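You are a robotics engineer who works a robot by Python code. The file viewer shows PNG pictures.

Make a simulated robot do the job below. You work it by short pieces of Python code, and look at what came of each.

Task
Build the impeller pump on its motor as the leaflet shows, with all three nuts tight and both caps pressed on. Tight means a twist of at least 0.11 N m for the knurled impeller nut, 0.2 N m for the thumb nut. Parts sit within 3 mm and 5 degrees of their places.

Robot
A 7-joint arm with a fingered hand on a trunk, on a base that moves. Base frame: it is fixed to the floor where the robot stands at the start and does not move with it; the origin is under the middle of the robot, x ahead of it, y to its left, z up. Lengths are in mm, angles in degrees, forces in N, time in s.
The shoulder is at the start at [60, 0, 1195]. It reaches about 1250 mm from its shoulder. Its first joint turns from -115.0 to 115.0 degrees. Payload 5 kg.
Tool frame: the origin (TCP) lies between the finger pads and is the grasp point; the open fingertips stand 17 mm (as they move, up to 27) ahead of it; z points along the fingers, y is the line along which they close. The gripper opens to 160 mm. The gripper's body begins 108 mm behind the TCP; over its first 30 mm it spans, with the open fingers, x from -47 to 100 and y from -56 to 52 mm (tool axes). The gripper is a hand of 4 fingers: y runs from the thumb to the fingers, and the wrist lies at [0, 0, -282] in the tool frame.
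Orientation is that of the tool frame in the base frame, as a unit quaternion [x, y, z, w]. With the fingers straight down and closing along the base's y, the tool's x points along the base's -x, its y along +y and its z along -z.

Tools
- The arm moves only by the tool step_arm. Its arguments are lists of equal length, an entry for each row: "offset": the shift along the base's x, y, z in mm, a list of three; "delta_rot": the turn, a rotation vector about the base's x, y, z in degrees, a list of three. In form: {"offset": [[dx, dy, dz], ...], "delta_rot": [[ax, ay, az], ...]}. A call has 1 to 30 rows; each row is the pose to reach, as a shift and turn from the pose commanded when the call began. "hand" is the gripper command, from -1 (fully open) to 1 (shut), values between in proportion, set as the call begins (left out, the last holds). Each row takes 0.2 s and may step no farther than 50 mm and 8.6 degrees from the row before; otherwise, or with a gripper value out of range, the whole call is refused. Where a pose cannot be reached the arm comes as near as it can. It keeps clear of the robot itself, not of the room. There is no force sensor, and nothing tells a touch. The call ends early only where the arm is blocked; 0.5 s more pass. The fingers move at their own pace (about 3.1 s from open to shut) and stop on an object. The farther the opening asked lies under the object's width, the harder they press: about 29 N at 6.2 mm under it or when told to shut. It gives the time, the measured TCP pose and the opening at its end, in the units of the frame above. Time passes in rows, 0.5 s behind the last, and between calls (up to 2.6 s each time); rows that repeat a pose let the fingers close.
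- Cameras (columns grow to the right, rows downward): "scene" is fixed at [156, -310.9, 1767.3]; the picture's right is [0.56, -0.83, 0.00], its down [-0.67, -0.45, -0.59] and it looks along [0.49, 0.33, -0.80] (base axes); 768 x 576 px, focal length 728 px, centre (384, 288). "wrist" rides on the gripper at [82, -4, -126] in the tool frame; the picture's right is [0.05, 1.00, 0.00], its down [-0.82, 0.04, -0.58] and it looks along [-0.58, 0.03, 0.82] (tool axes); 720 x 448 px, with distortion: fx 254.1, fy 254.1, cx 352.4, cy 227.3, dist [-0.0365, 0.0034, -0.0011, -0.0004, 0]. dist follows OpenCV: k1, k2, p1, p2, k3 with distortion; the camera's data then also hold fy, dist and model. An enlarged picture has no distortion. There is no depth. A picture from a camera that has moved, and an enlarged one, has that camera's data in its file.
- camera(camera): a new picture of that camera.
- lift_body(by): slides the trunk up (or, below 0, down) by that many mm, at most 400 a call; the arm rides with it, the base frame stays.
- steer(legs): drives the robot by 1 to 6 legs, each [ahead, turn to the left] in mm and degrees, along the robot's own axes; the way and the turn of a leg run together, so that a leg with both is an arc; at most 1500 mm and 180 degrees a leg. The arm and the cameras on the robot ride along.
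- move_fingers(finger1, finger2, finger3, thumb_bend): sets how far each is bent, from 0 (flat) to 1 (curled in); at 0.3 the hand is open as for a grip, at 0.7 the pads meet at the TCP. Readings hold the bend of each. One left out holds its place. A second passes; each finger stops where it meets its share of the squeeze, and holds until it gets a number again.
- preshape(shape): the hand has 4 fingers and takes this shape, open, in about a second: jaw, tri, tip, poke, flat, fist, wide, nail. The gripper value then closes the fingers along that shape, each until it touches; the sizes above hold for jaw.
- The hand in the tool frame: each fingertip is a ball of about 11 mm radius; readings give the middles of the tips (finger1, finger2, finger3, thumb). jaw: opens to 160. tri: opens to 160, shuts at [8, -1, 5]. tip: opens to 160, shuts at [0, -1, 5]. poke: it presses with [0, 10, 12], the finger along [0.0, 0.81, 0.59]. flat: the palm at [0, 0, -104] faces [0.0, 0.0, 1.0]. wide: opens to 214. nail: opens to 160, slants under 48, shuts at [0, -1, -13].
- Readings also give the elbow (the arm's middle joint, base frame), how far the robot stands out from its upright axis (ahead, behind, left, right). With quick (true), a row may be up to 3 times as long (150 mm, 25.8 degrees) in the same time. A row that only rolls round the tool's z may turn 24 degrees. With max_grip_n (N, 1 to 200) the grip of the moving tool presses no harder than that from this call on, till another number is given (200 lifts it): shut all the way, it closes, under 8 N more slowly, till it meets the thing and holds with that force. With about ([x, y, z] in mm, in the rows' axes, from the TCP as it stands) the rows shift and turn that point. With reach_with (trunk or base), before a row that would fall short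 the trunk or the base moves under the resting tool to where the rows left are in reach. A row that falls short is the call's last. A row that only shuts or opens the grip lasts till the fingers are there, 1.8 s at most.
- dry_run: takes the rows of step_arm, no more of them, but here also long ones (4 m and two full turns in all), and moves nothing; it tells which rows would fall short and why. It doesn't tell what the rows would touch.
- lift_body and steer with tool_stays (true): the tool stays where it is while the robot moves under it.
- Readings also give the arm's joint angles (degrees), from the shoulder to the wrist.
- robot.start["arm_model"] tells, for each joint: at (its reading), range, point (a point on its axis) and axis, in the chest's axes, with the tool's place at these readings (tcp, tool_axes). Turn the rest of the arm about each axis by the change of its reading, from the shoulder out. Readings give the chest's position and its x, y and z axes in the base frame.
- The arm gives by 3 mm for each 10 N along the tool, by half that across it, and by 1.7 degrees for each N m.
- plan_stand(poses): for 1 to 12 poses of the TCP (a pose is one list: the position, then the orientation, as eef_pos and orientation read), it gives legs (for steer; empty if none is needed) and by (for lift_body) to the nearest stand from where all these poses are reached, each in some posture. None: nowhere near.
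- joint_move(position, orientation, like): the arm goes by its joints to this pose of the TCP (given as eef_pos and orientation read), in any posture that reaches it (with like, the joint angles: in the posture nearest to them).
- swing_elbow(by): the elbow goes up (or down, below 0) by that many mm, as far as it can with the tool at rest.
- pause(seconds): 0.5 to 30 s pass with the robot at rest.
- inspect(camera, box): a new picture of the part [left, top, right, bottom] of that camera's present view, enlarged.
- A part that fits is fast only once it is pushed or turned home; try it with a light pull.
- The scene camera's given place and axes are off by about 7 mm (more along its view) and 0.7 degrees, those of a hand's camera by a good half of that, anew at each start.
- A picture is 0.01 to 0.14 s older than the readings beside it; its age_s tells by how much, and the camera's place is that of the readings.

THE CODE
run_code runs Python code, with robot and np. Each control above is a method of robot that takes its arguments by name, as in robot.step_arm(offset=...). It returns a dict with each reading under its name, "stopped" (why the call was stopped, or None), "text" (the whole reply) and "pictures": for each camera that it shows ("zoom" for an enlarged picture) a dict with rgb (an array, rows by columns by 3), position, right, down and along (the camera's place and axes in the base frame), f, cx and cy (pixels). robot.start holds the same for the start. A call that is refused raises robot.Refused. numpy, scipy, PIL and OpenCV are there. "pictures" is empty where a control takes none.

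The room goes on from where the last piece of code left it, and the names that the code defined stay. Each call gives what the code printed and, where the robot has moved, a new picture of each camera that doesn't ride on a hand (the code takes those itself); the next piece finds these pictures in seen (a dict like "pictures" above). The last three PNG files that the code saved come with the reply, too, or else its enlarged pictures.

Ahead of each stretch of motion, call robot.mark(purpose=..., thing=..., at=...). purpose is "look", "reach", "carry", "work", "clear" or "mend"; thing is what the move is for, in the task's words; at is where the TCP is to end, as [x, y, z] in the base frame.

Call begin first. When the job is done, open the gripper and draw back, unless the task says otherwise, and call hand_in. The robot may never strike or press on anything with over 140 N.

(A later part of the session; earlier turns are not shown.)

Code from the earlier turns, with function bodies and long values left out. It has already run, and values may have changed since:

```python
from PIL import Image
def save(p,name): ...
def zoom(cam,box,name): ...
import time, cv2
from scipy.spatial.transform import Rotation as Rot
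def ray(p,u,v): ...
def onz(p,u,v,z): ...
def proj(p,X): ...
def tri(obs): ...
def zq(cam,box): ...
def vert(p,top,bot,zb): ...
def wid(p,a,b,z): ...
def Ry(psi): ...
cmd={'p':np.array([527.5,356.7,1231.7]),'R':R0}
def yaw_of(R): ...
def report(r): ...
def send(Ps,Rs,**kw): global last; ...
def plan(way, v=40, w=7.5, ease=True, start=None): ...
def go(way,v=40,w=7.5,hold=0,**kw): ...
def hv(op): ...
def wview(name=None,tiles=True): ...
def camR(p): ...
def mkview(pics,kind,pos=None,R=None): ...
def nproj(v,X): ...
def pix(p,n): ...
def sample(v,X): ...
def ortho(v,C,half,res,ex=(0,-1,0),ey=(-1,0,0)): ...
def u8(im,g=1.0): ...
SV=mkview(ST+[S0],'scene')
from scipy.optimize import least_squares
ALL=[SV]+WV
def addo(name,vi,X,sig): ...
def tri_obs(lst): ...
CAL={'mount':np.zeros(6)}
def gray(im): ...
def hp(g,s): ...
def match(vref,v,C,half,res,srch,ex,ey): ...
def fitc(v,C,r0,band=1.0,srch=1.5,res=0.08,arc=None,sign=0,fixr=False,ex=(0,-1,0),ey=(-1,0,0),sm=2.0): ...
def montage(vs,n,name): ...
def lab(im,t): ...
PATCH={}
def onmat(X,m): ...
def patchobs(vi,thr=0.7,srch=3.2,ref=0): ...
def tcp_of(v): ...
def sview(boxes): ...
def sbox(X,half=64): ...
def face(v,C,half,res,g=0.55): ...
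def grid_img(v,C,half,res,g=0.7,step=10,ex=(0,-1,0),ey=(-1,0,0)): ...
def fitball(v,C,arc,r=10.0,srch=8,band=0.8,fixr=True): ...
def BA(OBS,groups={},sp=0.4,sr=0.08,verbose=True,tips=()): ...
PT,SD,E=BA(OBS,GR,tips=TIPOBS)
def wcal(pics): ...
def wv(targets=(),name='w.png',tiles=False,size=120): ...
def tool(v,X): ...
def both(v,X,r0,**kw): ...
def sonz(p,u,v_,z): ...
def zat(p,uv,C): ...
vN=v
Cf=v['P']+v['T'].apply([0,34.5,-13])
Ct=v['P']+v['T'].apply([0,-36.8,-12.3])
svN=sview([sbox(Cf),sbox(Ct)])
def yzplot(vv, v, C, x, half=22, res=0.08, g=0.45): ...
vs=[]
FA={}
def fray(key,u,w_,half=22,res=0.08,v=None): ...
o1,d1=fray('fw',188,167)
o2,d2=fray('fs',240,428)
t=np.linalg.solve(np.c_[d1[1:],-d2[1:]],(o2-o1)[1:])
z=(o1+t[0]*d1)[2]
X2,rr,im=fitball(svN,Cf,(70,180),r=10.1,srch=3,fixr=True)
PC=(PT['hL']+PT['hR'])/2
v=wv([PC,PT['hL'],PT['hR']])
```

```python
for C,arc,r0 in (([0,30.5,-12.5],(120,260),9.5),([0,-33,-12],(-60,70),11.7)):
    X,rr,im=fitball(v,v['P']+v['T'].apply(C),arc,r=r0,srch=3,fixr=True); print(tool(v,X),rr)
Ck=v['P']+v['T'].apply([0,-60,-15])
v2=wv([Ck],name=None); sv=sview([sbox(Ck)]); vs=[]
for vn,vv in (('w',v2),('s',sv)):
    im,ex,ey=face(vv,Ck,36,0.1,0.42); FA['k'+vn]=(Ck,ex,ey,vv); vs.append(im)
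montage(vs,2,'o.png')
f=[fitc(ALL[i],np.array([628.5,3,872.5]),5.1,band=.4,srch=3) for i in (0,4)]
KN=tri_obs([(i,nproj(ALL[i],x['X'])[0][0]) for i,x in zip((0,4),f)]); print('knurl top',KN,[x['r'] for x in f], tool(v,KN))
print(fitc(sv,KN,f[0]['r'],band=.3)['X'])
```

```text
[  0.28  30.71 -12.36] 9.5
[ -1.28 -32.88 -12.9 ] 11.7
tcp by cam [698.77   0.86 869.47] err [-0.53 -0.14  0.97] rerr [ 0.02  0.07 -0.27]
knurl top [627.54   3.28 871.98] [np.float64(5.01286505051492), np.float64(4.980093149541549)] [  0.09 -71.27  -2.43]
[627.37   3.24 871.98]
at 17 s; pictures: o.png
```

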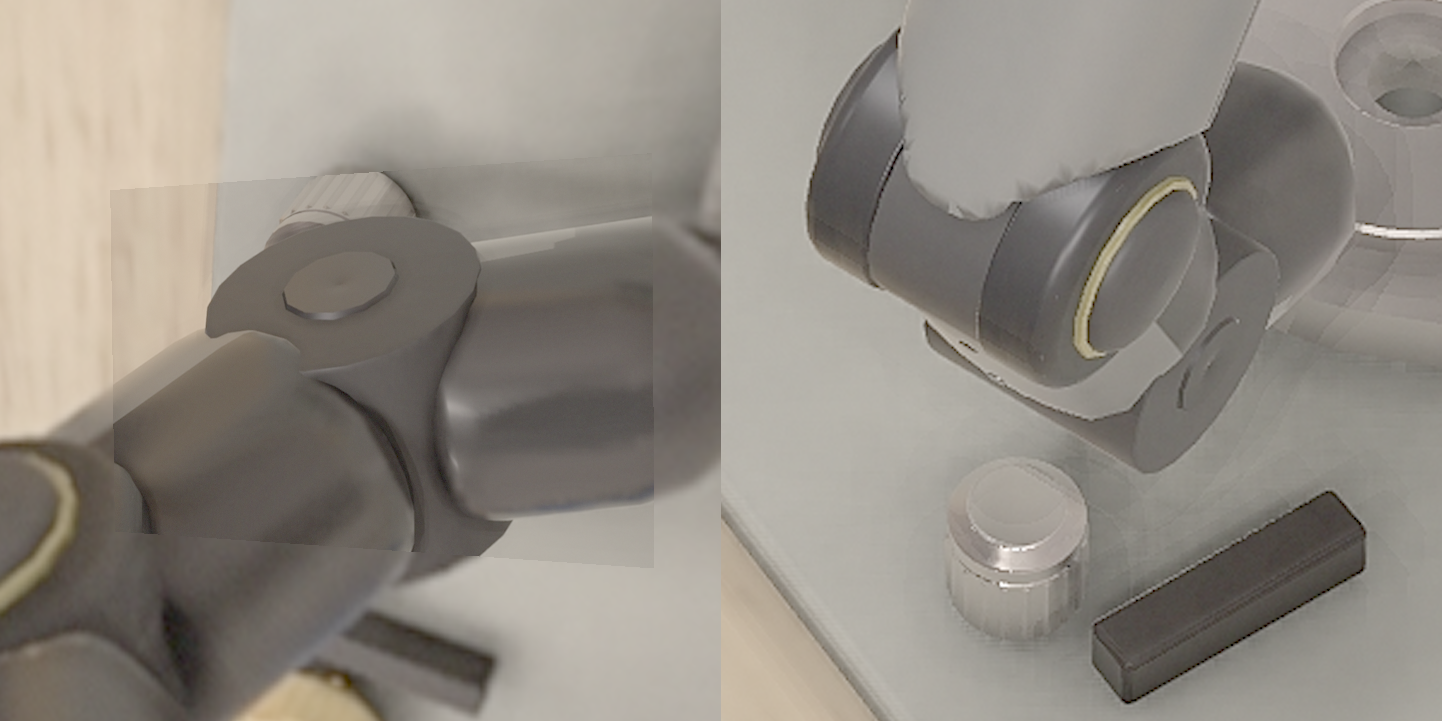

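```python
r=go([(cmd['p']+[0,0,-3],None)])
v=wv([PC,PT['hL'],PT['hR']])
for C,arc,r0 in (([0,30.5,-12.5],(120,260),9.5),([0,-33,-12],(-60,70),11.7)):
    X,rr,im=fitball(v,v['P']+v['T'].apply(C),arc,r=r0,srch=3,fixr=True); print(tool(v,X),rr)
for k in ('hL','hR'):
    f=fitc(v,PT[k],3.5,band=.3,srch=2,sign=1); print(k,f['X']-PT[k],f['r'],tool(v,f['X']))
p=zoom('scene',sbox(PC),'z1.png')
p=zoom('wrist',[240,150,450,282],'z2.png')
```

```text
t 17.2 stop None pos [700.1, 2.0, 865.9] err [0.8 1.  0.4] rerr [ 0.    0.   -0.34] open 40.7 q [-2.7, 43.5, -3.3, 107.0, 4.6, 29.7, -1.9]
   tips [[30.1, 122.2, -12.7], [0.4, 30.6, -11.7], [-30.4, 125.1, -15.1], [-0.4, -33.8, -14.2]]
tcp by cam [699.49   0.48 867.22] err [ 0.19 -0.52  1.72] rerr [-0.01  0.01 -0.35]
[  0.28  30.76 -12.38] 9.5
[ -1.32 -32.9  -12.93] 11.7
hL [ 0.61 -0.31  0.  ] 3.5599068476319546 [45.4  -0.47  1.94]
hR [ 0.35 -0.55  0.  ] 3.5777123920590164 [-46.73  -0.29   2.01]
at 17 s; pictures: scene, w.png, z1.png, z2.png
```

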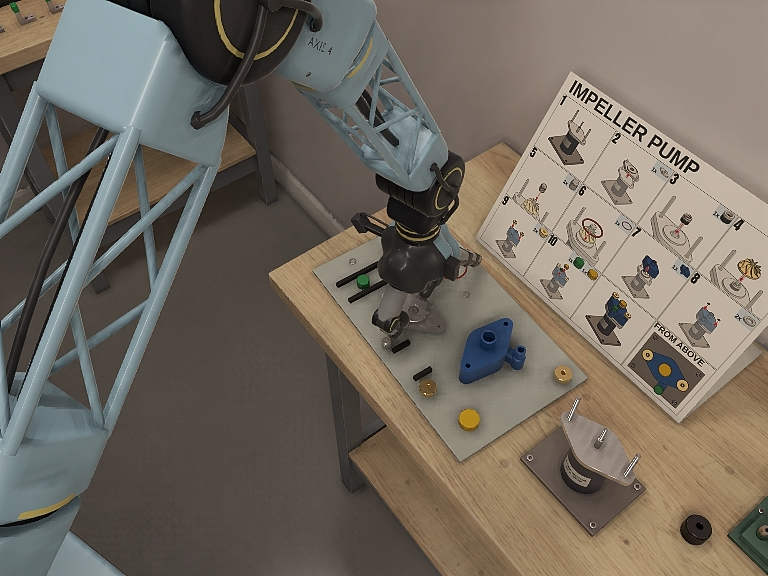

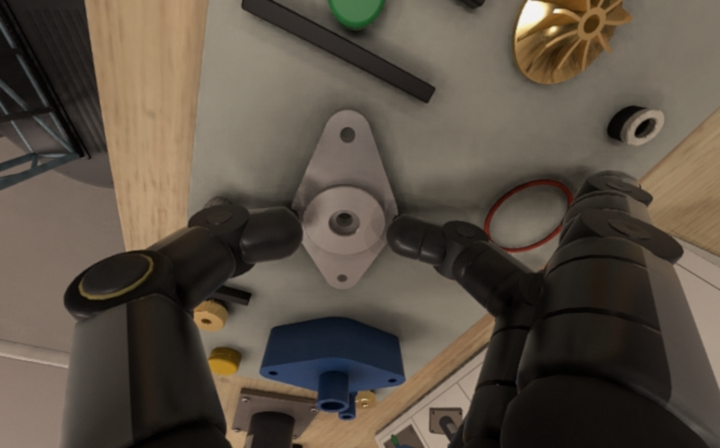

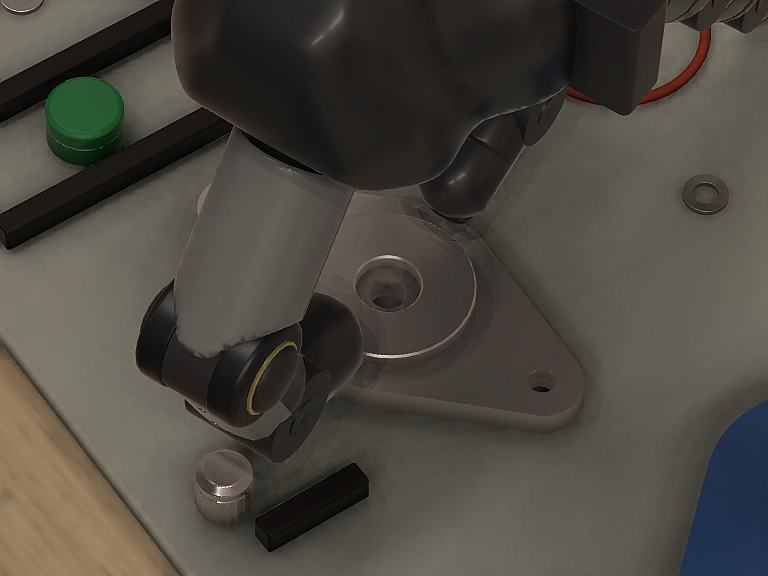

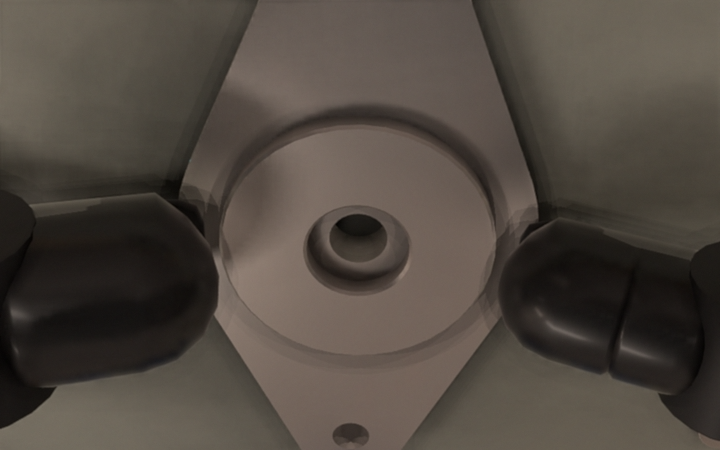

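```python
def balls(v,yf,yt,z=-12.5):
    out=[]
    for C,arc,r0 in (([0,yf,z],(120,260),9.5),([0,yt,z],(-60,70),11.7)):
        X,rr,im=fitball(v,v['P']+v['T'].apply(C),arc,r=r0,srch=4,fixr=True); out.append(tool(v,X))
    print('balls',out); return out
def holes_tool(v,t1,t2,L=91.88,r0=3.5,srch=2):
    o=tool(v,v['pos']); X=[tool(v,fitc(v,v['P']+v['T'].apply(t),r0,band=.3,srch=srch,sign=1)['X']) for t in (t1,t2)]
    s=L/np.linalg.norm(X[0]-X[1]); X=[o+(x-o)*s for x in X]; print('holes(level)',X,'mid',(X[0]+X[1])/2); return X
holes_tool(v,[45.4,-.5,2],[-46.7,-.3,2])
r=go([(cmd['p']+[0,0.3,-1.3],None)])
v=wv([PC,PT['hL'],PT['hR']],name=None); balls(v,30.5,-33); holes_tool(v,[45.4,-.5,1],[-46.7,-.3,1])
r=go([(cmd['p'],None)],hand=1,max_grip_n=18)
v=wv([PC,PT['hL'],PT['hR']]); balls(v,26.5,-29); holes_tool(v,[45.4,-.5,1],[-46.7,-.3,1])
p=zoom('scene',sbox(PC),'z1.png')
p=zoom('wrist',[240,150,450,282],'z2.png')
```

```text
holes(level) [array([45.46, -0.46,  1.7 ]), array([-46.42,  -0.29,   1.7 ])] mid [-0.48 -0.38  1.7 ]
t 17.9 stop None pos [699.3, 1.2, 864.3] err [ 0.  -0.1  0.1] rerr [ 0.    0.   -0.34] open 40.7 q [-2.7, 43.6, -3.3, 107.0, 4.6, 29.6, -1.8]
   tips [[30.1, 122.2, -12.7], [0.4, 30.6, -11.7], [-30.4, 125.1, -15.1], [-0.4, -33.8, -14.2]]
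tcp by cam [699.26   0.58 864.99] err [-0.04 -0.72  0.79] rerr [-0.06 -0.05 -0.26]
balls [array([  0.3 ,  30.82, -12.38]), array([ -1.08, -32.86, -13.25])]
holes(level) [array([45.14, -0.51,  0.13]), array([-46.74,  -0.35,   0.13])] mid [-0.8  -0.43  0.13]
t 19.2 stop None pos [699.2, 1.3, 864.7] err [-0.1  0.   0.5] rerr [ 0.    0.16 -0.34] open 33.9 q [-2.7, 43.6, -3.3, 106.9, 4.6, 29.7, -1.8]
   tips [[29.8, 108.2, -3.2], [-0.1, 28.6, -11.1], [-29.5, 107.6, -2.2], [0.4, -30.8, -14.0]]
tcp by cam [699.08   0.68 865.39] err [-0.22 -0.62  1.19] rerr [-0.06  0.03 -0.26]
balls [array([  0.52,  27.61, -12.41]), array([ -0.69, -29.85, -13.24])]
holes(level) [array([45.04,  0.06,  0.42]), array([-46.84,   0.28,   0.42])] mid [-0.9   0.17  0.42]
at 19 s; pictures: scene, w.png, z1.png, z2.png
```

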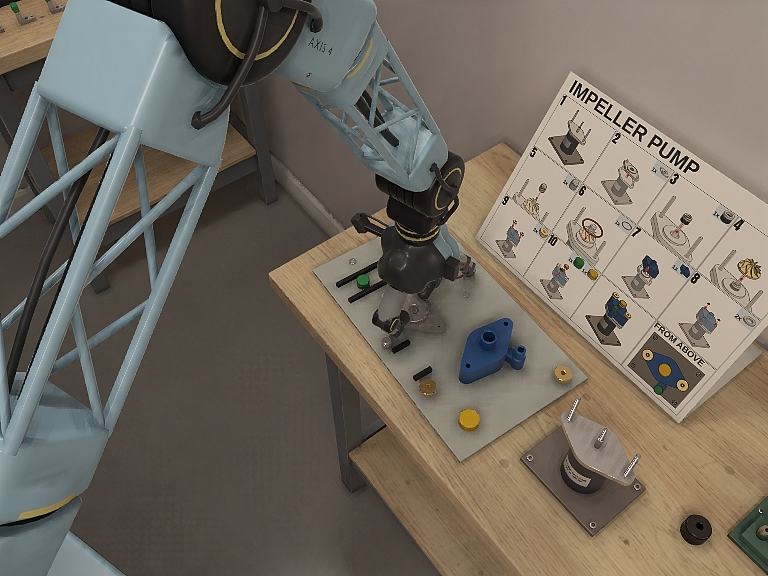

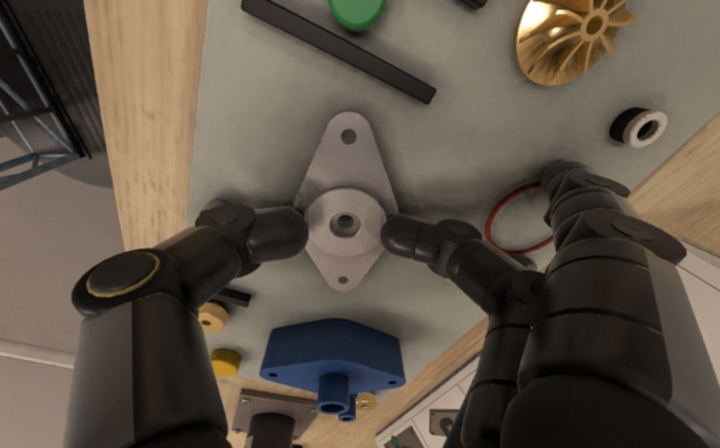

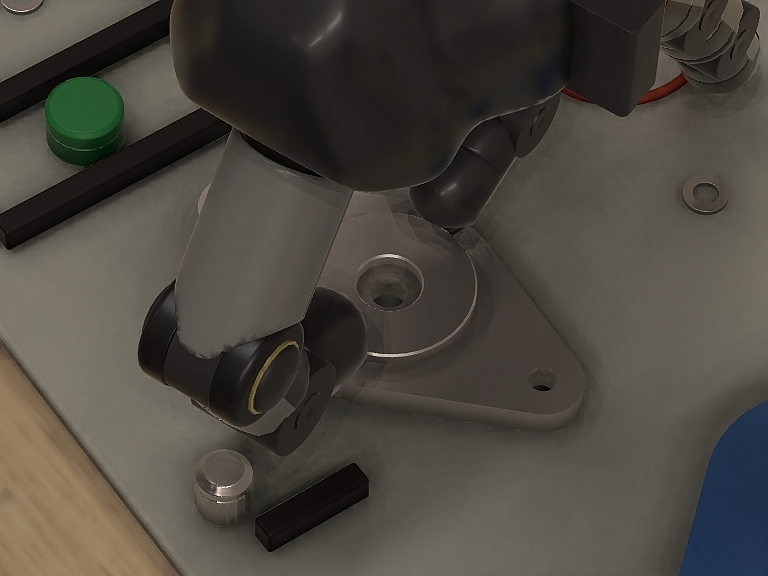

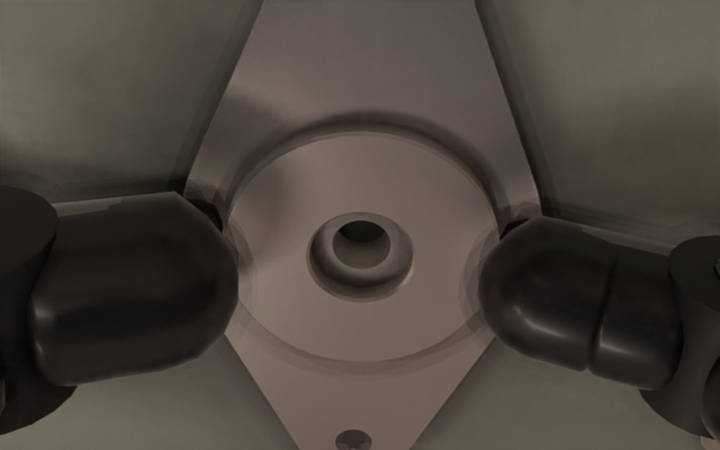

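```python
robot.mark(purpose='carry',thing='back plate',at=[604,-319,950])
r=go([(cmd['p']+[0,0,14],None)],v=6)
v=wv([v['P']+v['T'].apply(t)+[0,0,14] for t in ([0,0,0],[45,0,0],[-46,0,0])]); balls(v,27,-29.5); H=holes_tool(v,[45,0,.5],[-46.8,.3,.5],srch=4)
p=zoom('scene',sbox(PC+[20,0,14]),'z1.png')
p=zoom('wrist',[240,150,450,282],'z2.png')
```

```text
t 20.5 stop None pos [698.7, 2.0, 877.5] err [-0.6  0.7 -0.7] rerr [ 0.    0.   -0.34] open 34.0 q [-2.8, 42.4, -3.4, 107.2, 4.5, 30.5, -1.8]
   tips [[29.7, 96.0, 3.2], [-0.1, 28.6, -11.1], [-29.7, 95.6, 5.6], [-0.1, -31.2, -13.2]]
tcp by cam [699.01   0.84 878.98] err [-0.29 -0.46  0.78] rerr [ 0.01 -0.06 -0.3 ]
balls [array([  0.42,  27.51, -12.33]), array([ -0.7 , -29.86, -13.12])]
holes(level) [array([46.53,  0.07, -0.79]), array([-45.35,   0.18,  -0.8 ])] mid [ 0.59  0.12 -0.79]
at 21 s; pictures: scene, w.png, z1.png, z2.png
```

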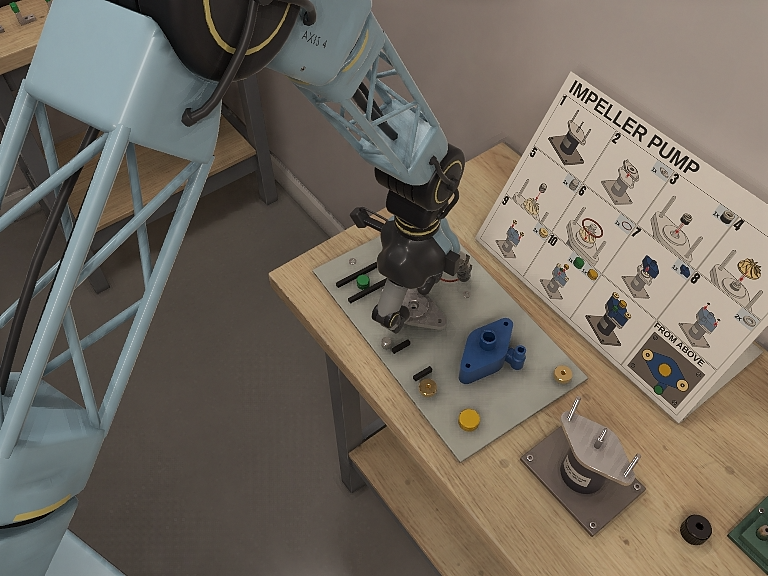

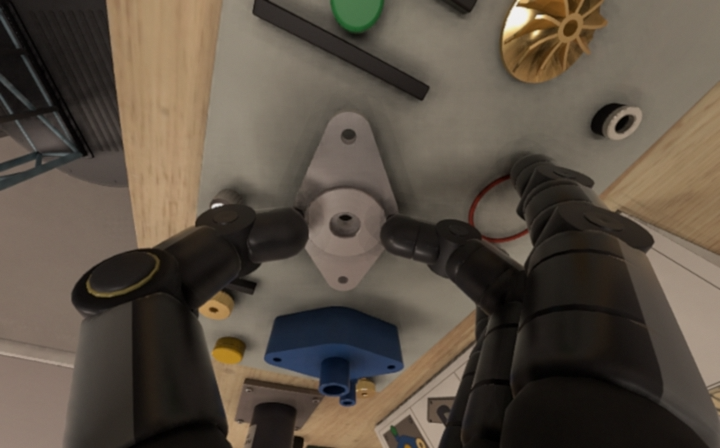

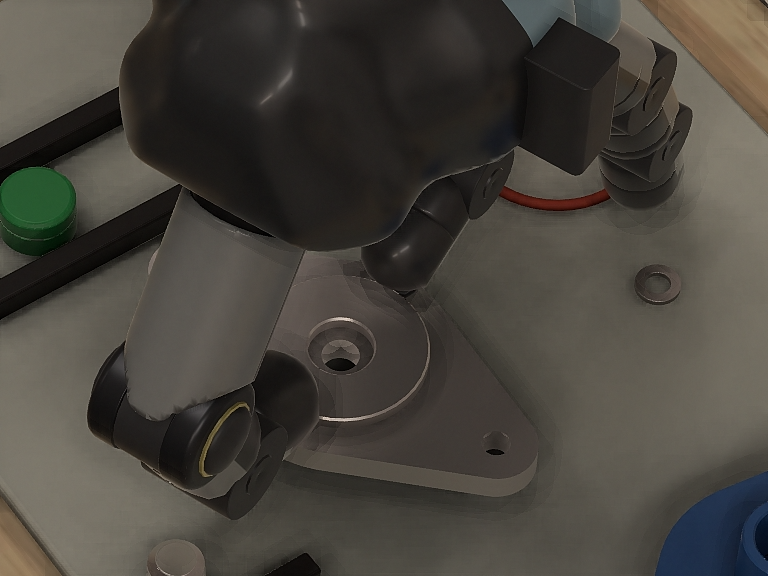

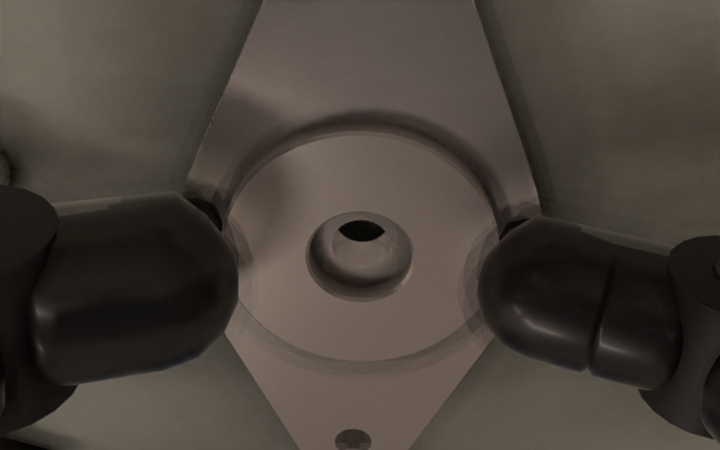

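```python
r=robot.camera(camera='wrist'); print(r['text']); save(r['pictures']['wrist'],'w.png')
v=wv([v['P']+v['T'].apply(t) for t in ([0,0,0],[45,0,0],[-46,0,0])],name=None); H=holes_tool(v,[45,0,.5],[-46.8,.3,.5],srch=4)
Y,g,a,b=both(v,v['P']+v['T'].apply([-46.8,.3,.5]),3.5,band=.3,srch=3,sign=1); print(tool(v,Y),g)
Y,g,a,b=both(v,v['P']+v['T'].apply([-0.9,.2,-2.7]),8.3,band=.3,srch=3,sign=1); print(tool(v,Y),g)
```

```text
taken
tcp by cam [699.01   0.84 878.98] err [-0.29 -0.46  0.78] rerr [ 0.01 -0.06 -0.3 ]
holes(level) [array([46.53, -0.01, -0.79]), array([-45.35,   0.17,  -0.79])] mid [ 0.59  0.08 -0.79]
[-47.04  -0.61   1.51] 1.8865788706597157
[-0.92 -0.6  -1.81] 1.612867898901025
at 21 s; pictures: w.png
```

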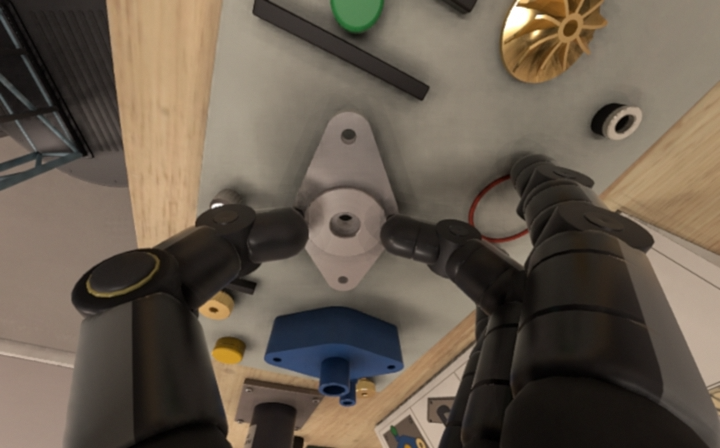

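```python
def locate(v,extra=(),verbose=True,thr=0.7):
    # refine a wrist view's pose against the mapped table and leaflet patches
    ALL.append(v); vi=len(ALL)-1
    try: o=patchobs(vi,thr=thr,srch=3.2)
    finally: ALL.pop()
    X=np.array([PATCH[k][0] for k,_,_,_ in o]+[e[0] for e in extra]); n=np.array([x[2] for x in o]+[e[1] for e in extra]); sg=np.array([x[3] for x in o]+[e[2] for e in extra])
    if len(X)<4: print('locate: too few',len(X)); return v
    p0=v['pos0']+v['R0'].apply(CAL['mount'][:3]); Rb=v['R0']*Rot.from_rotvec(CAL['mount'][3:],degrees=True)
    def f(d):
        Y=(Rot.from_rotvec(d[3:],degrees=True)*Rb).inv().apply(X-p0-d[:3]); e=(Y[:,:2]/Y[:,2:]-n)/sg[:,None]/(1+(n**2).sum(1,keepdims=True))**.5
        e2=(e**2).sum(1,keepdims=True)+1e-12; e=e*np.sqrt(4*np.log1p(e2/4)/e2)
        return np.r_[e.ravel(),d[:3]/0.7,d[3:]/0.1]
    s=least_squares(f,np.zeros(6)); d=s.x; sd=np.sqrt(np.diag(np.linalg.inv(s.jac.T@s.jac)))
    v['d']=d; v['pos']=p0+d[:3]; v['R']=Rot.from_rotvec(d[3:],degrees=True)*Rb; v['P'],v['T']=tcp_of(v); v['obs']=o
    if verbose: print('located n',len(X),'d',d,'sd',sd[:3],'rms %.2f'%np.sqrt((s.fun[:-6]**2).mean()),'tcp',v['P'],'err',v['P']-v['cmd'][0],'rerr',(v['T']*v['cmd'][1].inv()).as_rotvec(degrees=True))
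    return v
SL=np.array([618.4,-276,996.8]); SR=np.array([588.3,-362.4,996.8]); SH=np.array([603.6,-319.2,984.8])
r=go([([697,-5,930],Ry(-92)),([675,-90,1005],Ry(-97)),([640,-205,1030],Ry(-104))],v=24)
vA=locate(wv([SL,SR,SH],tiles=True))
H=holes_tool(vA,[45,0,.5],[-46.8,.3,.5],srch=4)
u=pix(vA['pics'][-1],nproj(vA,SH)[0]); p=zoom('wrist',[u[0][0]-100,u[1][0]-70,u[0][0]+100,u[1][0]+55],'z2.png')
```

```text
t 24.0 stop None pos [639.3, -204.6, 1030.5] err [-0.7  0.4  0.5] rerr [-0.07  0.09  0.1 ] open 34.0 q [12.7, 27.6, -8.5, 109.4, 5.5, 43.4, -10.3]
   tips [[30.0, 96.0, 5.0], [-0.1, 28.6, -11.1], [-29.7, 95.6, 5.6], [-0.1, -31.2, -13.2]]
tcp by cam [ 639.64 -206.32 1029.11] err [-0.36 -1.32 -0.89] rerr [-0.07  0.04  0.14]
located n 21 d [-1.13  1.15  1.05 -0.04  0.1  -0.03] sd [0.38 0.26 0.19] rms 0.40 tcp [ 638.25 -205.24 1030.24] err [-1.75 -0.24  0.24] rerr [-0.11  0.15  0.11]
holes(level) [array([44.57, -0.01,  1.11]), array([-47.31,   0.2 ,   1.11])] mid [-1.37  0.1   1.11]
at 24 s; pictures: scene, w.png, z2.png
```

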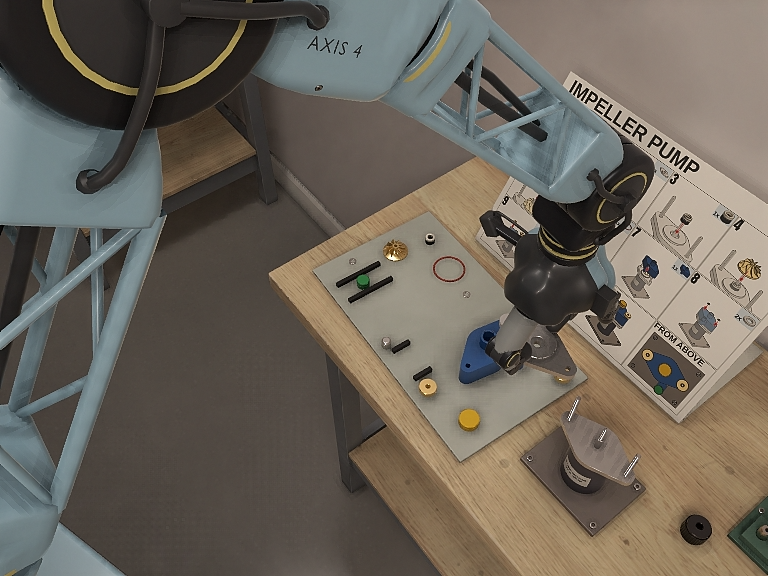

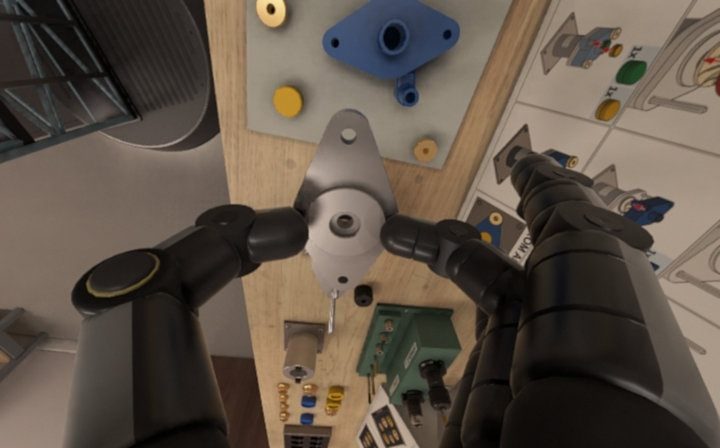

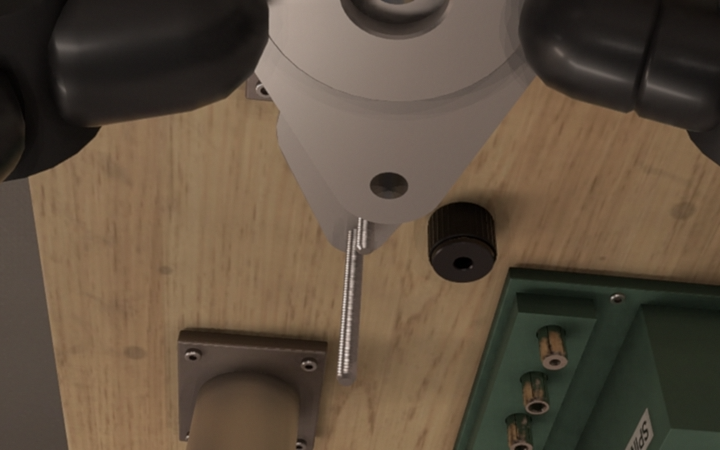

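```python
svM=sview([sbox(SL),sbox(SR),sbox(SH)])
vs=[];F={}
for nm,X,r0 in (('SL',SL,2.1),('SR',SR,2.1),('SH',SH,1.7)):
    f=fitc(svM,X,r0,band=.4,srch=2,res=0.05); F[nm]=f; vs.append(lab(f['vis'],nm+' s r%.2f'%f['r'])); print(nm,f['X'],f['r'])
im=np.hstack([cv2.resize(x,(400,400)) for x in vs])
vs=[]
for nm,X in (('SL',SL),('SR',SR),('SH',SH)):
    a,ex,ey=face(vA,F[nm]['X'],10,0.05,0.6); FA[nm]=(F[nm]['X'],ex,ey,vA); a=a[:400,:400].copy(); cv2.drawMarker(a,(200,200),(0,255,0),cv2.MARKER_CROSS,10,1); vs.append(a)
Image.fromarray(np.vstack([im,np.hstack(vs)])).save('o.png')
```

```text
SL [ 619.26 -275.84  996.8 ] 2.0631102746345586
SR [ 588.87 -362.57  996.8 ] 1.9678803974579036
SH [ 602.52 -318.61  984.8 ] 1.3249026633978471
at 24 s; pictures: o.png
```

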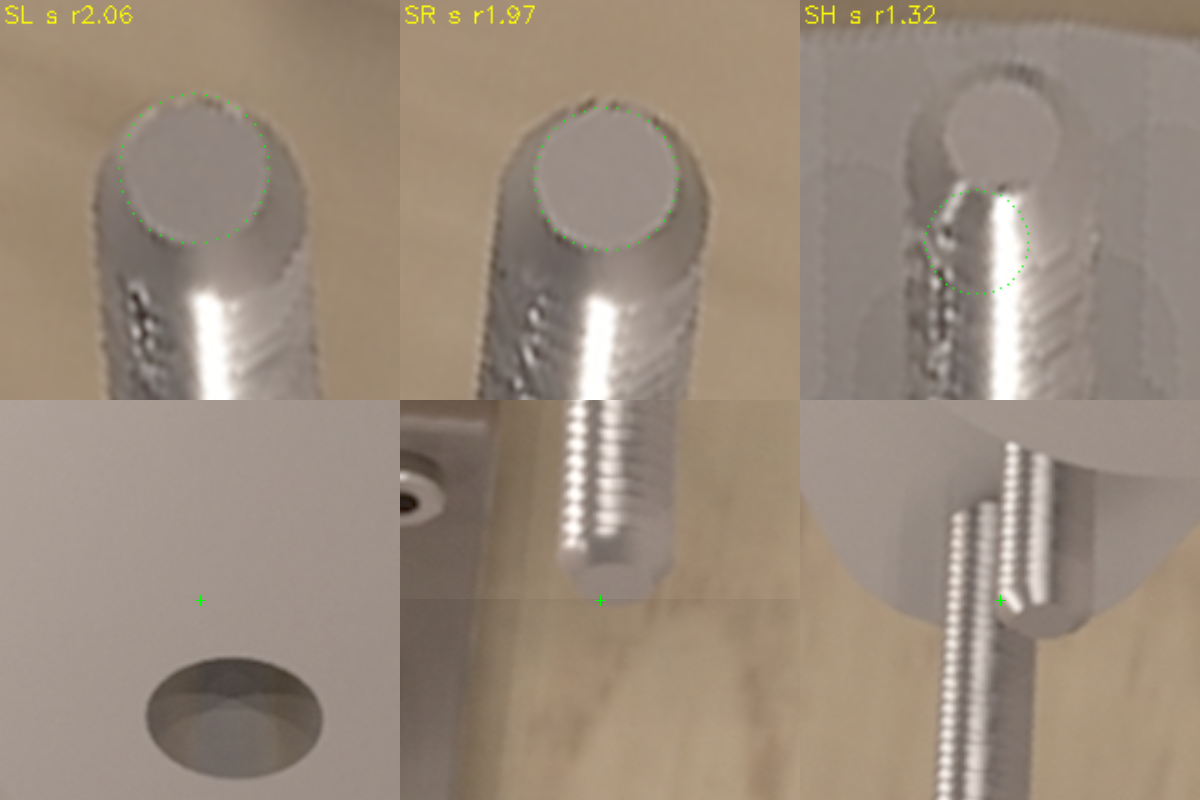

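```python
def tri2(lst):
    A=np.zeros((3,3));B=np.zeros(3);Ms=[]
    for o,X in lst:
        d=X-o; d=d/np.linalg.norm(d); M=np.eye(3)-np.outer(d,d); A+=M;B+=M@o;Ms.append((M,o))
    Y=np.linalg.solve(A,B); return Y,[round(float(np.linalg.norm(M@(Y-o))),2) for M,o in Ms]
def fpt(key,u,w_,half,res):
    C,ex,ey,vv=FA[key]; return vv['pos'],C+(u*res-half)*ex+(w_*res-half)*ey
SHs=np.array([605.34,-319.28,984.8])
a=tri2([(SV['pos'],F['SR']['X']),fpt('SR',214,182,10,.05)]); b=tri2([(SV['pos'],SHs),fpt('SH',246,217,10,.05)]); print(a,b)
def atz(o,X,z): return o+(X-o)*(z-o[2])/(X[2]-o[2])
zt=a[0][2]; SL=atz(SV['pos'],F['SL']['X'],zt); SR=atz(SV['pos'],F['SR']['X'],zt); SH=atz(SV['pos'],SHs,b[0][2])
print(SL,SR,SH,(SL+SR)/2,np.linalg.norm(SL-SR),np.degrees(np.arctan2(*(SL-SR)[1::-1])))
Y,g,a,b=both(vA,vA['P']+vA['T'].apply([-46.8,.3,.5]),3.5,band=.3,srch=3,sign=1); print(tool(vA,Y),g)
Y,g,a,b=both(vA,vA['P']+vA['T'].apply([-0.9,.2,-2.7]),8.3,band=.3,srch=3,sign=1); print(tool(vA,Y),g)
```

```text
(array([ 589.51, -362.66,  995.74]), [0.03, 0.03]) (array([ 604.78, -319.27,  985.74]), [0.01, 0.01])
[ 619.9  -275.79  995.74] [ 589.48 -362.64  995.74] [ 604.79 -319.28  985.74] [ 604.69 -319.21  995.74] 92.02671618785361 70.69349075928741
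[-47.5   -0.08   1.56] 0.6872746938602458
[-1.04 -0.03 -2.65] 0.19657702231225888
at 24 s; pictures: 246_zoom.png, 247_zoom.png
```

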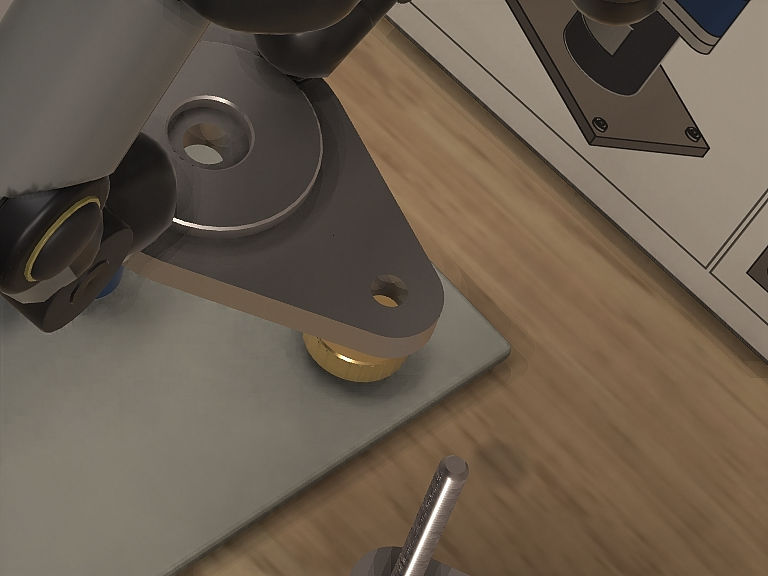

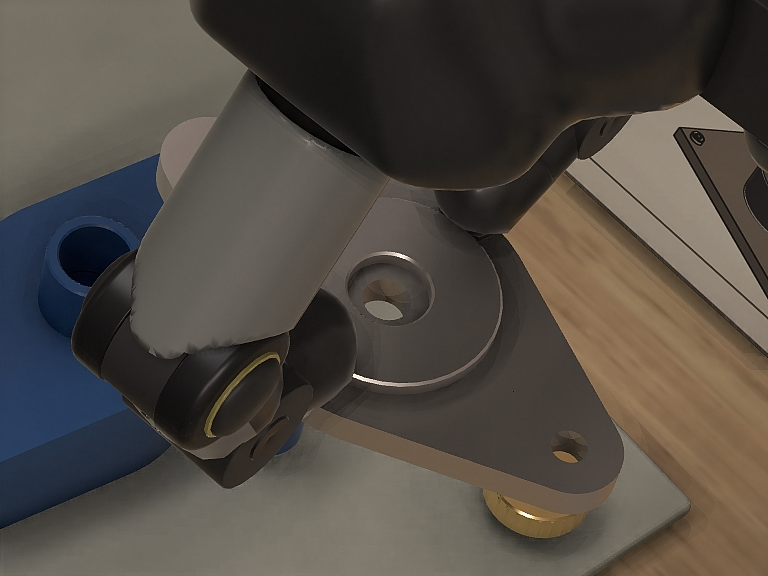

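```python
MC=np.array([604.75,-319.25,0]); MA=70.69
r=go([([609,-308,1024],Ry(-109)),([606.3,-318,1007.5],Ry(-109.5))],v=22)
v=locate(wv([SL,SR,SH],tiles=True))
H=holes_tool(v,[45,0,.5],[-46.8,.3,.5],srch=4)
print([v['P']+v['T'].apply(h)-s for h,s in zip(H,(SL,SR))])
p=zoom('scene',sbox(SH+[0,0,15]),'z1.png')
p=zoom('wrist',[200,100,500,300],'z2.png')
```

```text
t 26.1 stop None pos [604.7, -316.5, 1007.3] err [-1.6  1.5 -0.2] rerr [-0.25 -0.04  0.28] open 34.0 q [22.1, 30.8, -10.1, 107.6, 7.5, 42.1, -17.2]
   tips [[30.0, 96.0, 5.0], [-0.1, 28.6, -11.1], [-29.7, 95.6, 5.6], [-0.1, -31.2, -13.2]]
tcp by cam [ 605.7  -316.58 1007.92] err [-0.6   1.42  0.42] rerr [-0.2  -0.14  0.28]
located n 23 d [-0.89 -0.32  0.15 -0.06  0.1   0.  ] sd [0.37 0.28 0.13] rms 0.61 tcp [ 604.58 -317.04 1008.2 ] err [-1.72  0.96  0.7 ] rerr [-0.26 -0.04  0.28]
holes(level) [array([44.99, -0.04,  0.71]), array([-46.89,   0.2 ,   0.71])] mid [-0.95  0.08  0.71]
[array([-0.56,  1.24, 11.56]), array([-0.14,  1.26, 11.93])]
at 26 s; pictures: scene, w.png, z1.png, z2.png
```

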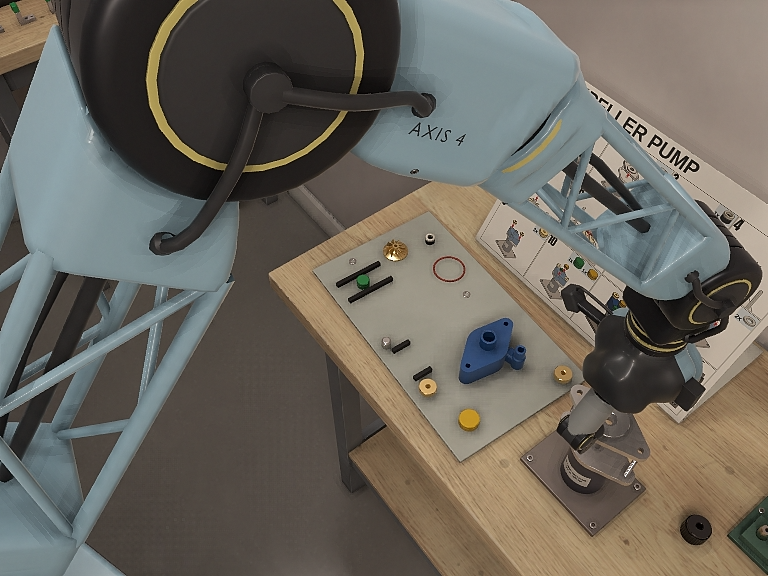

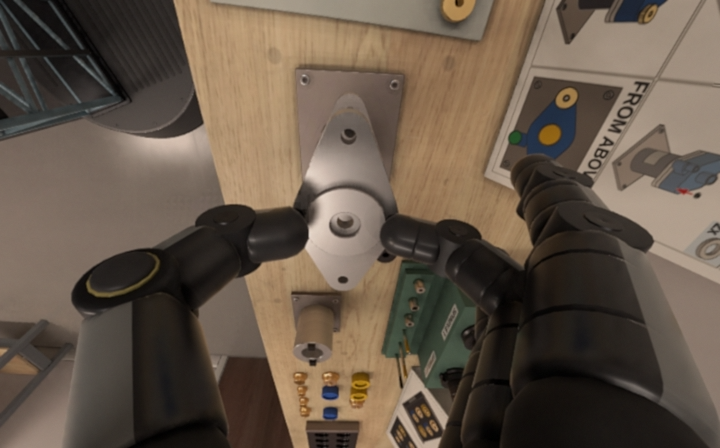

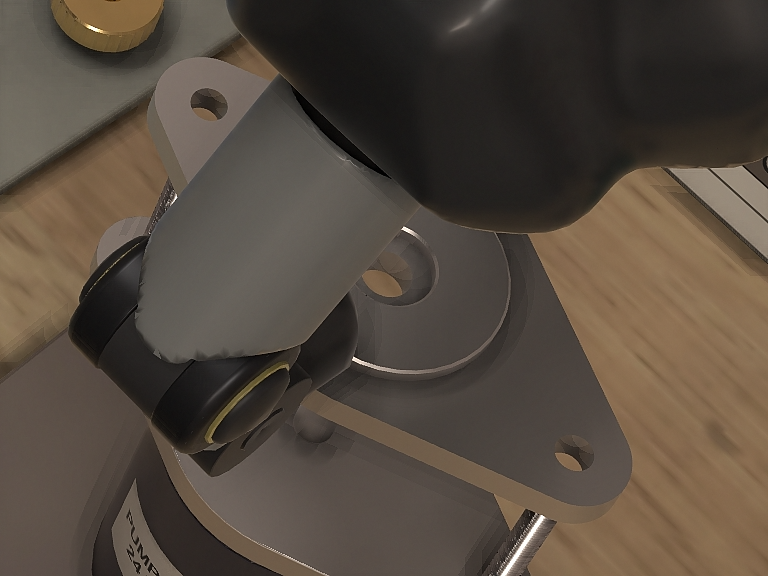

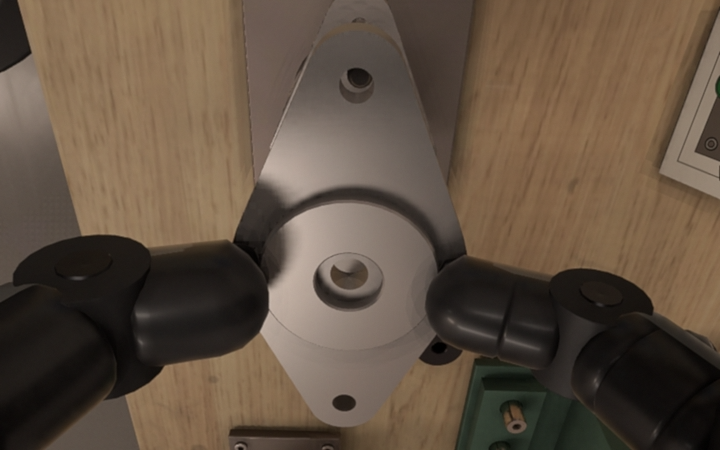

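```python
def holecheck(v,H,r0=3.5):
    out=[]
    for h,s in zip(H,(SL,SR)):
        Y,g,a,b=both(v,v['P']+v['T'].apply(h),r0,band=.3,srch=2,sign=1); out.append(Y); print('hole-stud',Y-s,'gap %.2f'%g,'scene only',atz(SV['pos'],b['X'],Y[2])-s)
    d=out[0]-out[1]; print('yaw err %.2f'%(np.degrees(np.arctan2(d[1],d[0]))-MA)); return out
Hh=holecheck(v,H)
f=fitc(v,SL,2.0,band=.3,srch=1.5,res=0.05); print(f['X']-SL,f['r']); montage([f['vis']],1,'o.png')
```

```text
hole-stud [-0.54  1.26 11.69] gap 0.04 scene only [-0.53  1.25 11.69]
hole-stud [-0.16  0.89 11.69] gap 0.22 scene only [-0.06  0.82 11.69]
yaw err 0.30
[-0.53 -0.29  0.  ] 2.24413124082869
at 26 s; pictures: o.png
```

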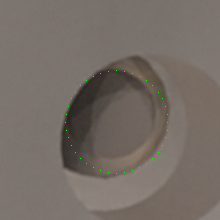

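```python
r=go([(cmd['p']+[0.3,-1.15,-2.8],Ry(-109.8))])
v=locate(wv([SL,SR,SH],tiles=True,name=None))
H=holes_tool(v,[45,0,.5],[-46.8,.3,.5],srch=3); Hh=holecheck(v,H)
f=fitc(v,SL,2.0,band=.2,srch=1.5,res=0.05); print(f['X']-SL,f['r']); montage([f['vis']],1,'o.png')
p=zoom('scene',sbox(SH+[0,0,15]),'z1.png')
```

```text
t 26.8 stop None pos [606.0, -318.1, 1004.1] err [-0.6   1.05 -0.6 ] rerr [-0.35 -0.1   0.01] open 34.0 q [22.3, 31.1, -10.2, 107.6, 7.7, 41.8, -17.0]
   tips [[30.0, 96.0, 5.0], [-0.1, 28.6, -11.1], [-29.7, 95.6, 5.6], [-0.1, -31.2, -13.2]]
tcp by cam [ 605.52 -319.32 1005.1 ] err [-1.08 -0.17  0.4 ] rerr [-0.18 -0.13  0.03]
located n 23 d [-1.02 -0.02 -0.52 -0.02  0.13  0.05] sd [0.36 0.27 0.13] rms 0.61 tcp [ 604.27 -319.4  1004.66] err [-2.33 -0.25 -0.04] rerr [-0.2   0.    0.08]
holes(level) [array([45.  , -0.07,  0.65]), array([-46.88,   0.21,   0.65])] mid [-0.94  0.07  0.65]
hole-stud [-0.54 -1.18  8.05] gap 0.14 scene only [-0.58 -1.12  8.05]
hole-stud [-0.98 -1.07  8.16] gap 0.27 scene only [-1.1  -0.98  8.16]
yaw err -0.27
[-0.14 -0.35  0.  ] 1.8440218781565851
at 27 s; pictures: scene, o.png, z1.png
```

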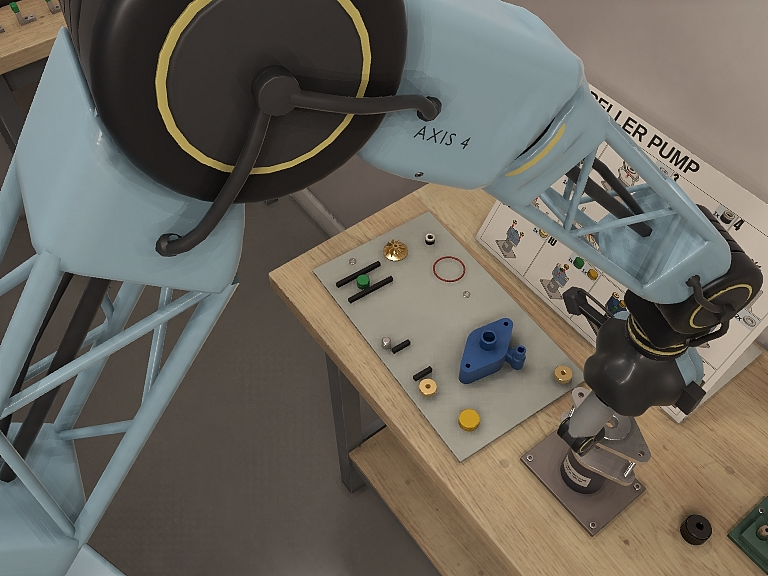

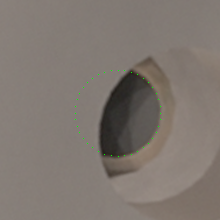

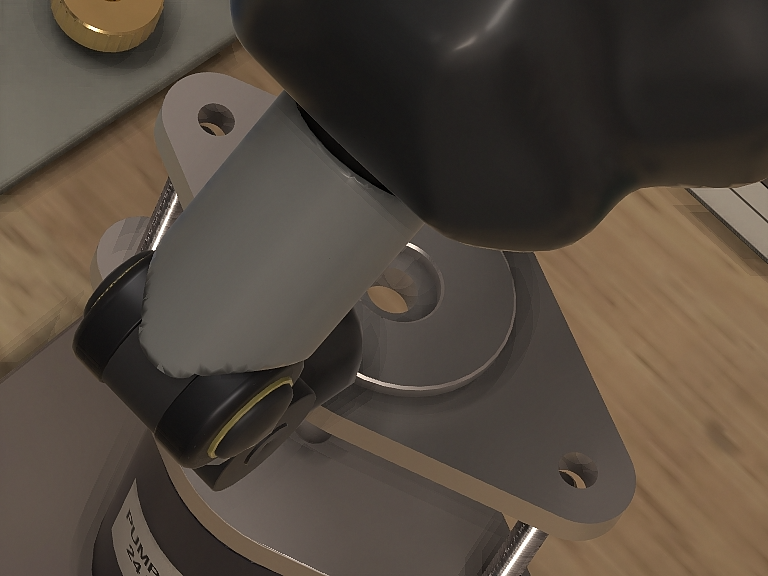

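```python
r=go([(cmd['p']+[0.65,0.85,0],Ry(-109.62))])
v=locate(wv([SL,SR,SH],tiles=True,name=None))
H=holes_tool(v,[45,0,.5],[-46.8,.3,.5],srch=3); Hh=holecheck(v,H)
p=zoom('scene',sbox(SH+[0,0,15]),'z1.png')
```

```text
t 27.2 stop None pos [606.8, -317.3, 1004.5] err [-0.45  1.   -0.2 ] rerr [-0.35 -0.1  -0.17] open 34.0 q [22.1, 31.1, -10.2, 107.6, 7.6, 41.8, -16.8]
   tips [[30.0, 96.0, 5.0], [-0.1, 28.6, -11.1], [-29.7, 95.6, 5.6], [-0.1, -31.2, -13.2]]
tcp by cam [ 605.7  -318.64 1004.84] err [-1.55 -0.34  0.14] rerr [-0.27 -0.1  -0.1 ]
located n 21 d [-0.79  0.76  0.39  0.03  0.08  0.  ] sd [0.36 0.27 0.13] rms 0.60 tcp [ 604.73 -317.8  1005.21] err [-2.52  0.5   0.51] rerr [-0.24 -0.01 -0.1 ]
holes(level) [array([45.01, -0.04,  0.67]), array([-46.87,   0.2 ,   0.67])] mid [-0.93  0.08  0.67]
hole-stud [-0.04  0.34  8.49] gap 0.03 scene only [-0.04  0.35  8.49]
hole-stud [-0.51  0.41  8.68] gap 0.12 scene only [-0.57  0.45  8.68]
yaw err -0.29
at 27 s; pictures: scene, z1.png
```

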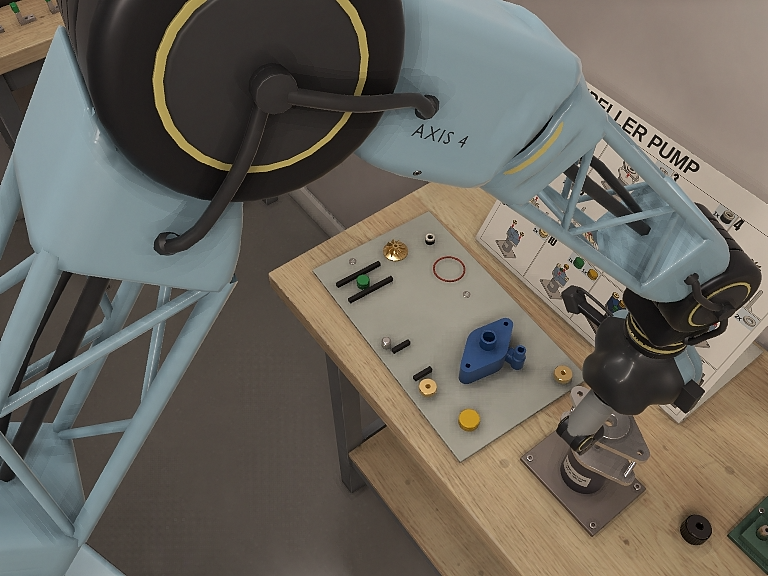

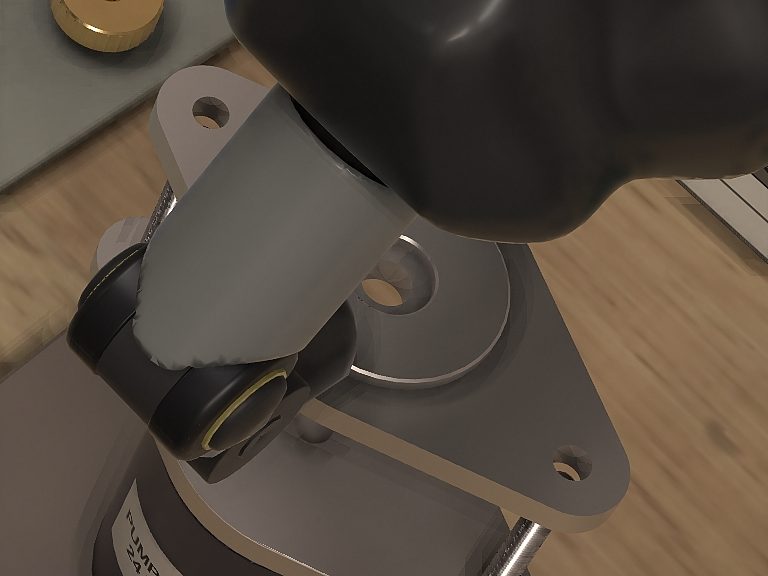

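```python
r=go([(cmd['p']+[0.2,0,-9],Ry(-109.45))],v=3.5)
v=locate(wv([SL,SR,SH],tiles=True,name=None))
H=holes_tool(v,[45,0,.5],[-46.8,.3,.5],srch=3); print([v['P']+v['T'].apply(h)-s for h,s in zip(H,(SL,SR))])
p=zoom('scene',sbox(SH+[0,0,10]),'z1.png')
p=zoom('wrist',[200,100,500,300],'z2.png')
```

```text
t 28.4 stop None pos [606.7, -319.0, 996.7] err [-0.75 -0.7   1.  ] rerr [-0.35 -0.1  -0.34] open 34.2 q [22.3, 31.9, -10.0, 107.6, 7.8, 41.1, -17.0]
   tips [[30.0, 96.0, 5.0], [-0.1, 28.6, -11.1], [-29.7, 95.6, 5.6], [-0.1, -31.2, -13.2]]
tcp by cam [ 608.34 -319.47  997.3 ] err [ 0.89 -1.17  1.6 ] rerr [-0.23 -0.05 -0.24]
located n 9 d [-2.02  0.54 -0.41  0.06  0.16 -0.01] sd [0.4  0.4  0.44] rms 0.86 tcp [ 605.96 -318.8   996.88] err [-1.49 -0.5   1.18] rerr [-0.18  0.11 -0.25]
holes(level) [array([44.68, -0.15,  1.62]), array([-47.2 ,   0.18,   1.62])] mid [-1.26  0.02  1.62]
[array([ 0.97, -0.9 , -0.64]), array([ 0.74, -0.66, -0.31])]
at 28 s; pictures: scene, z1.png, z2.png
```

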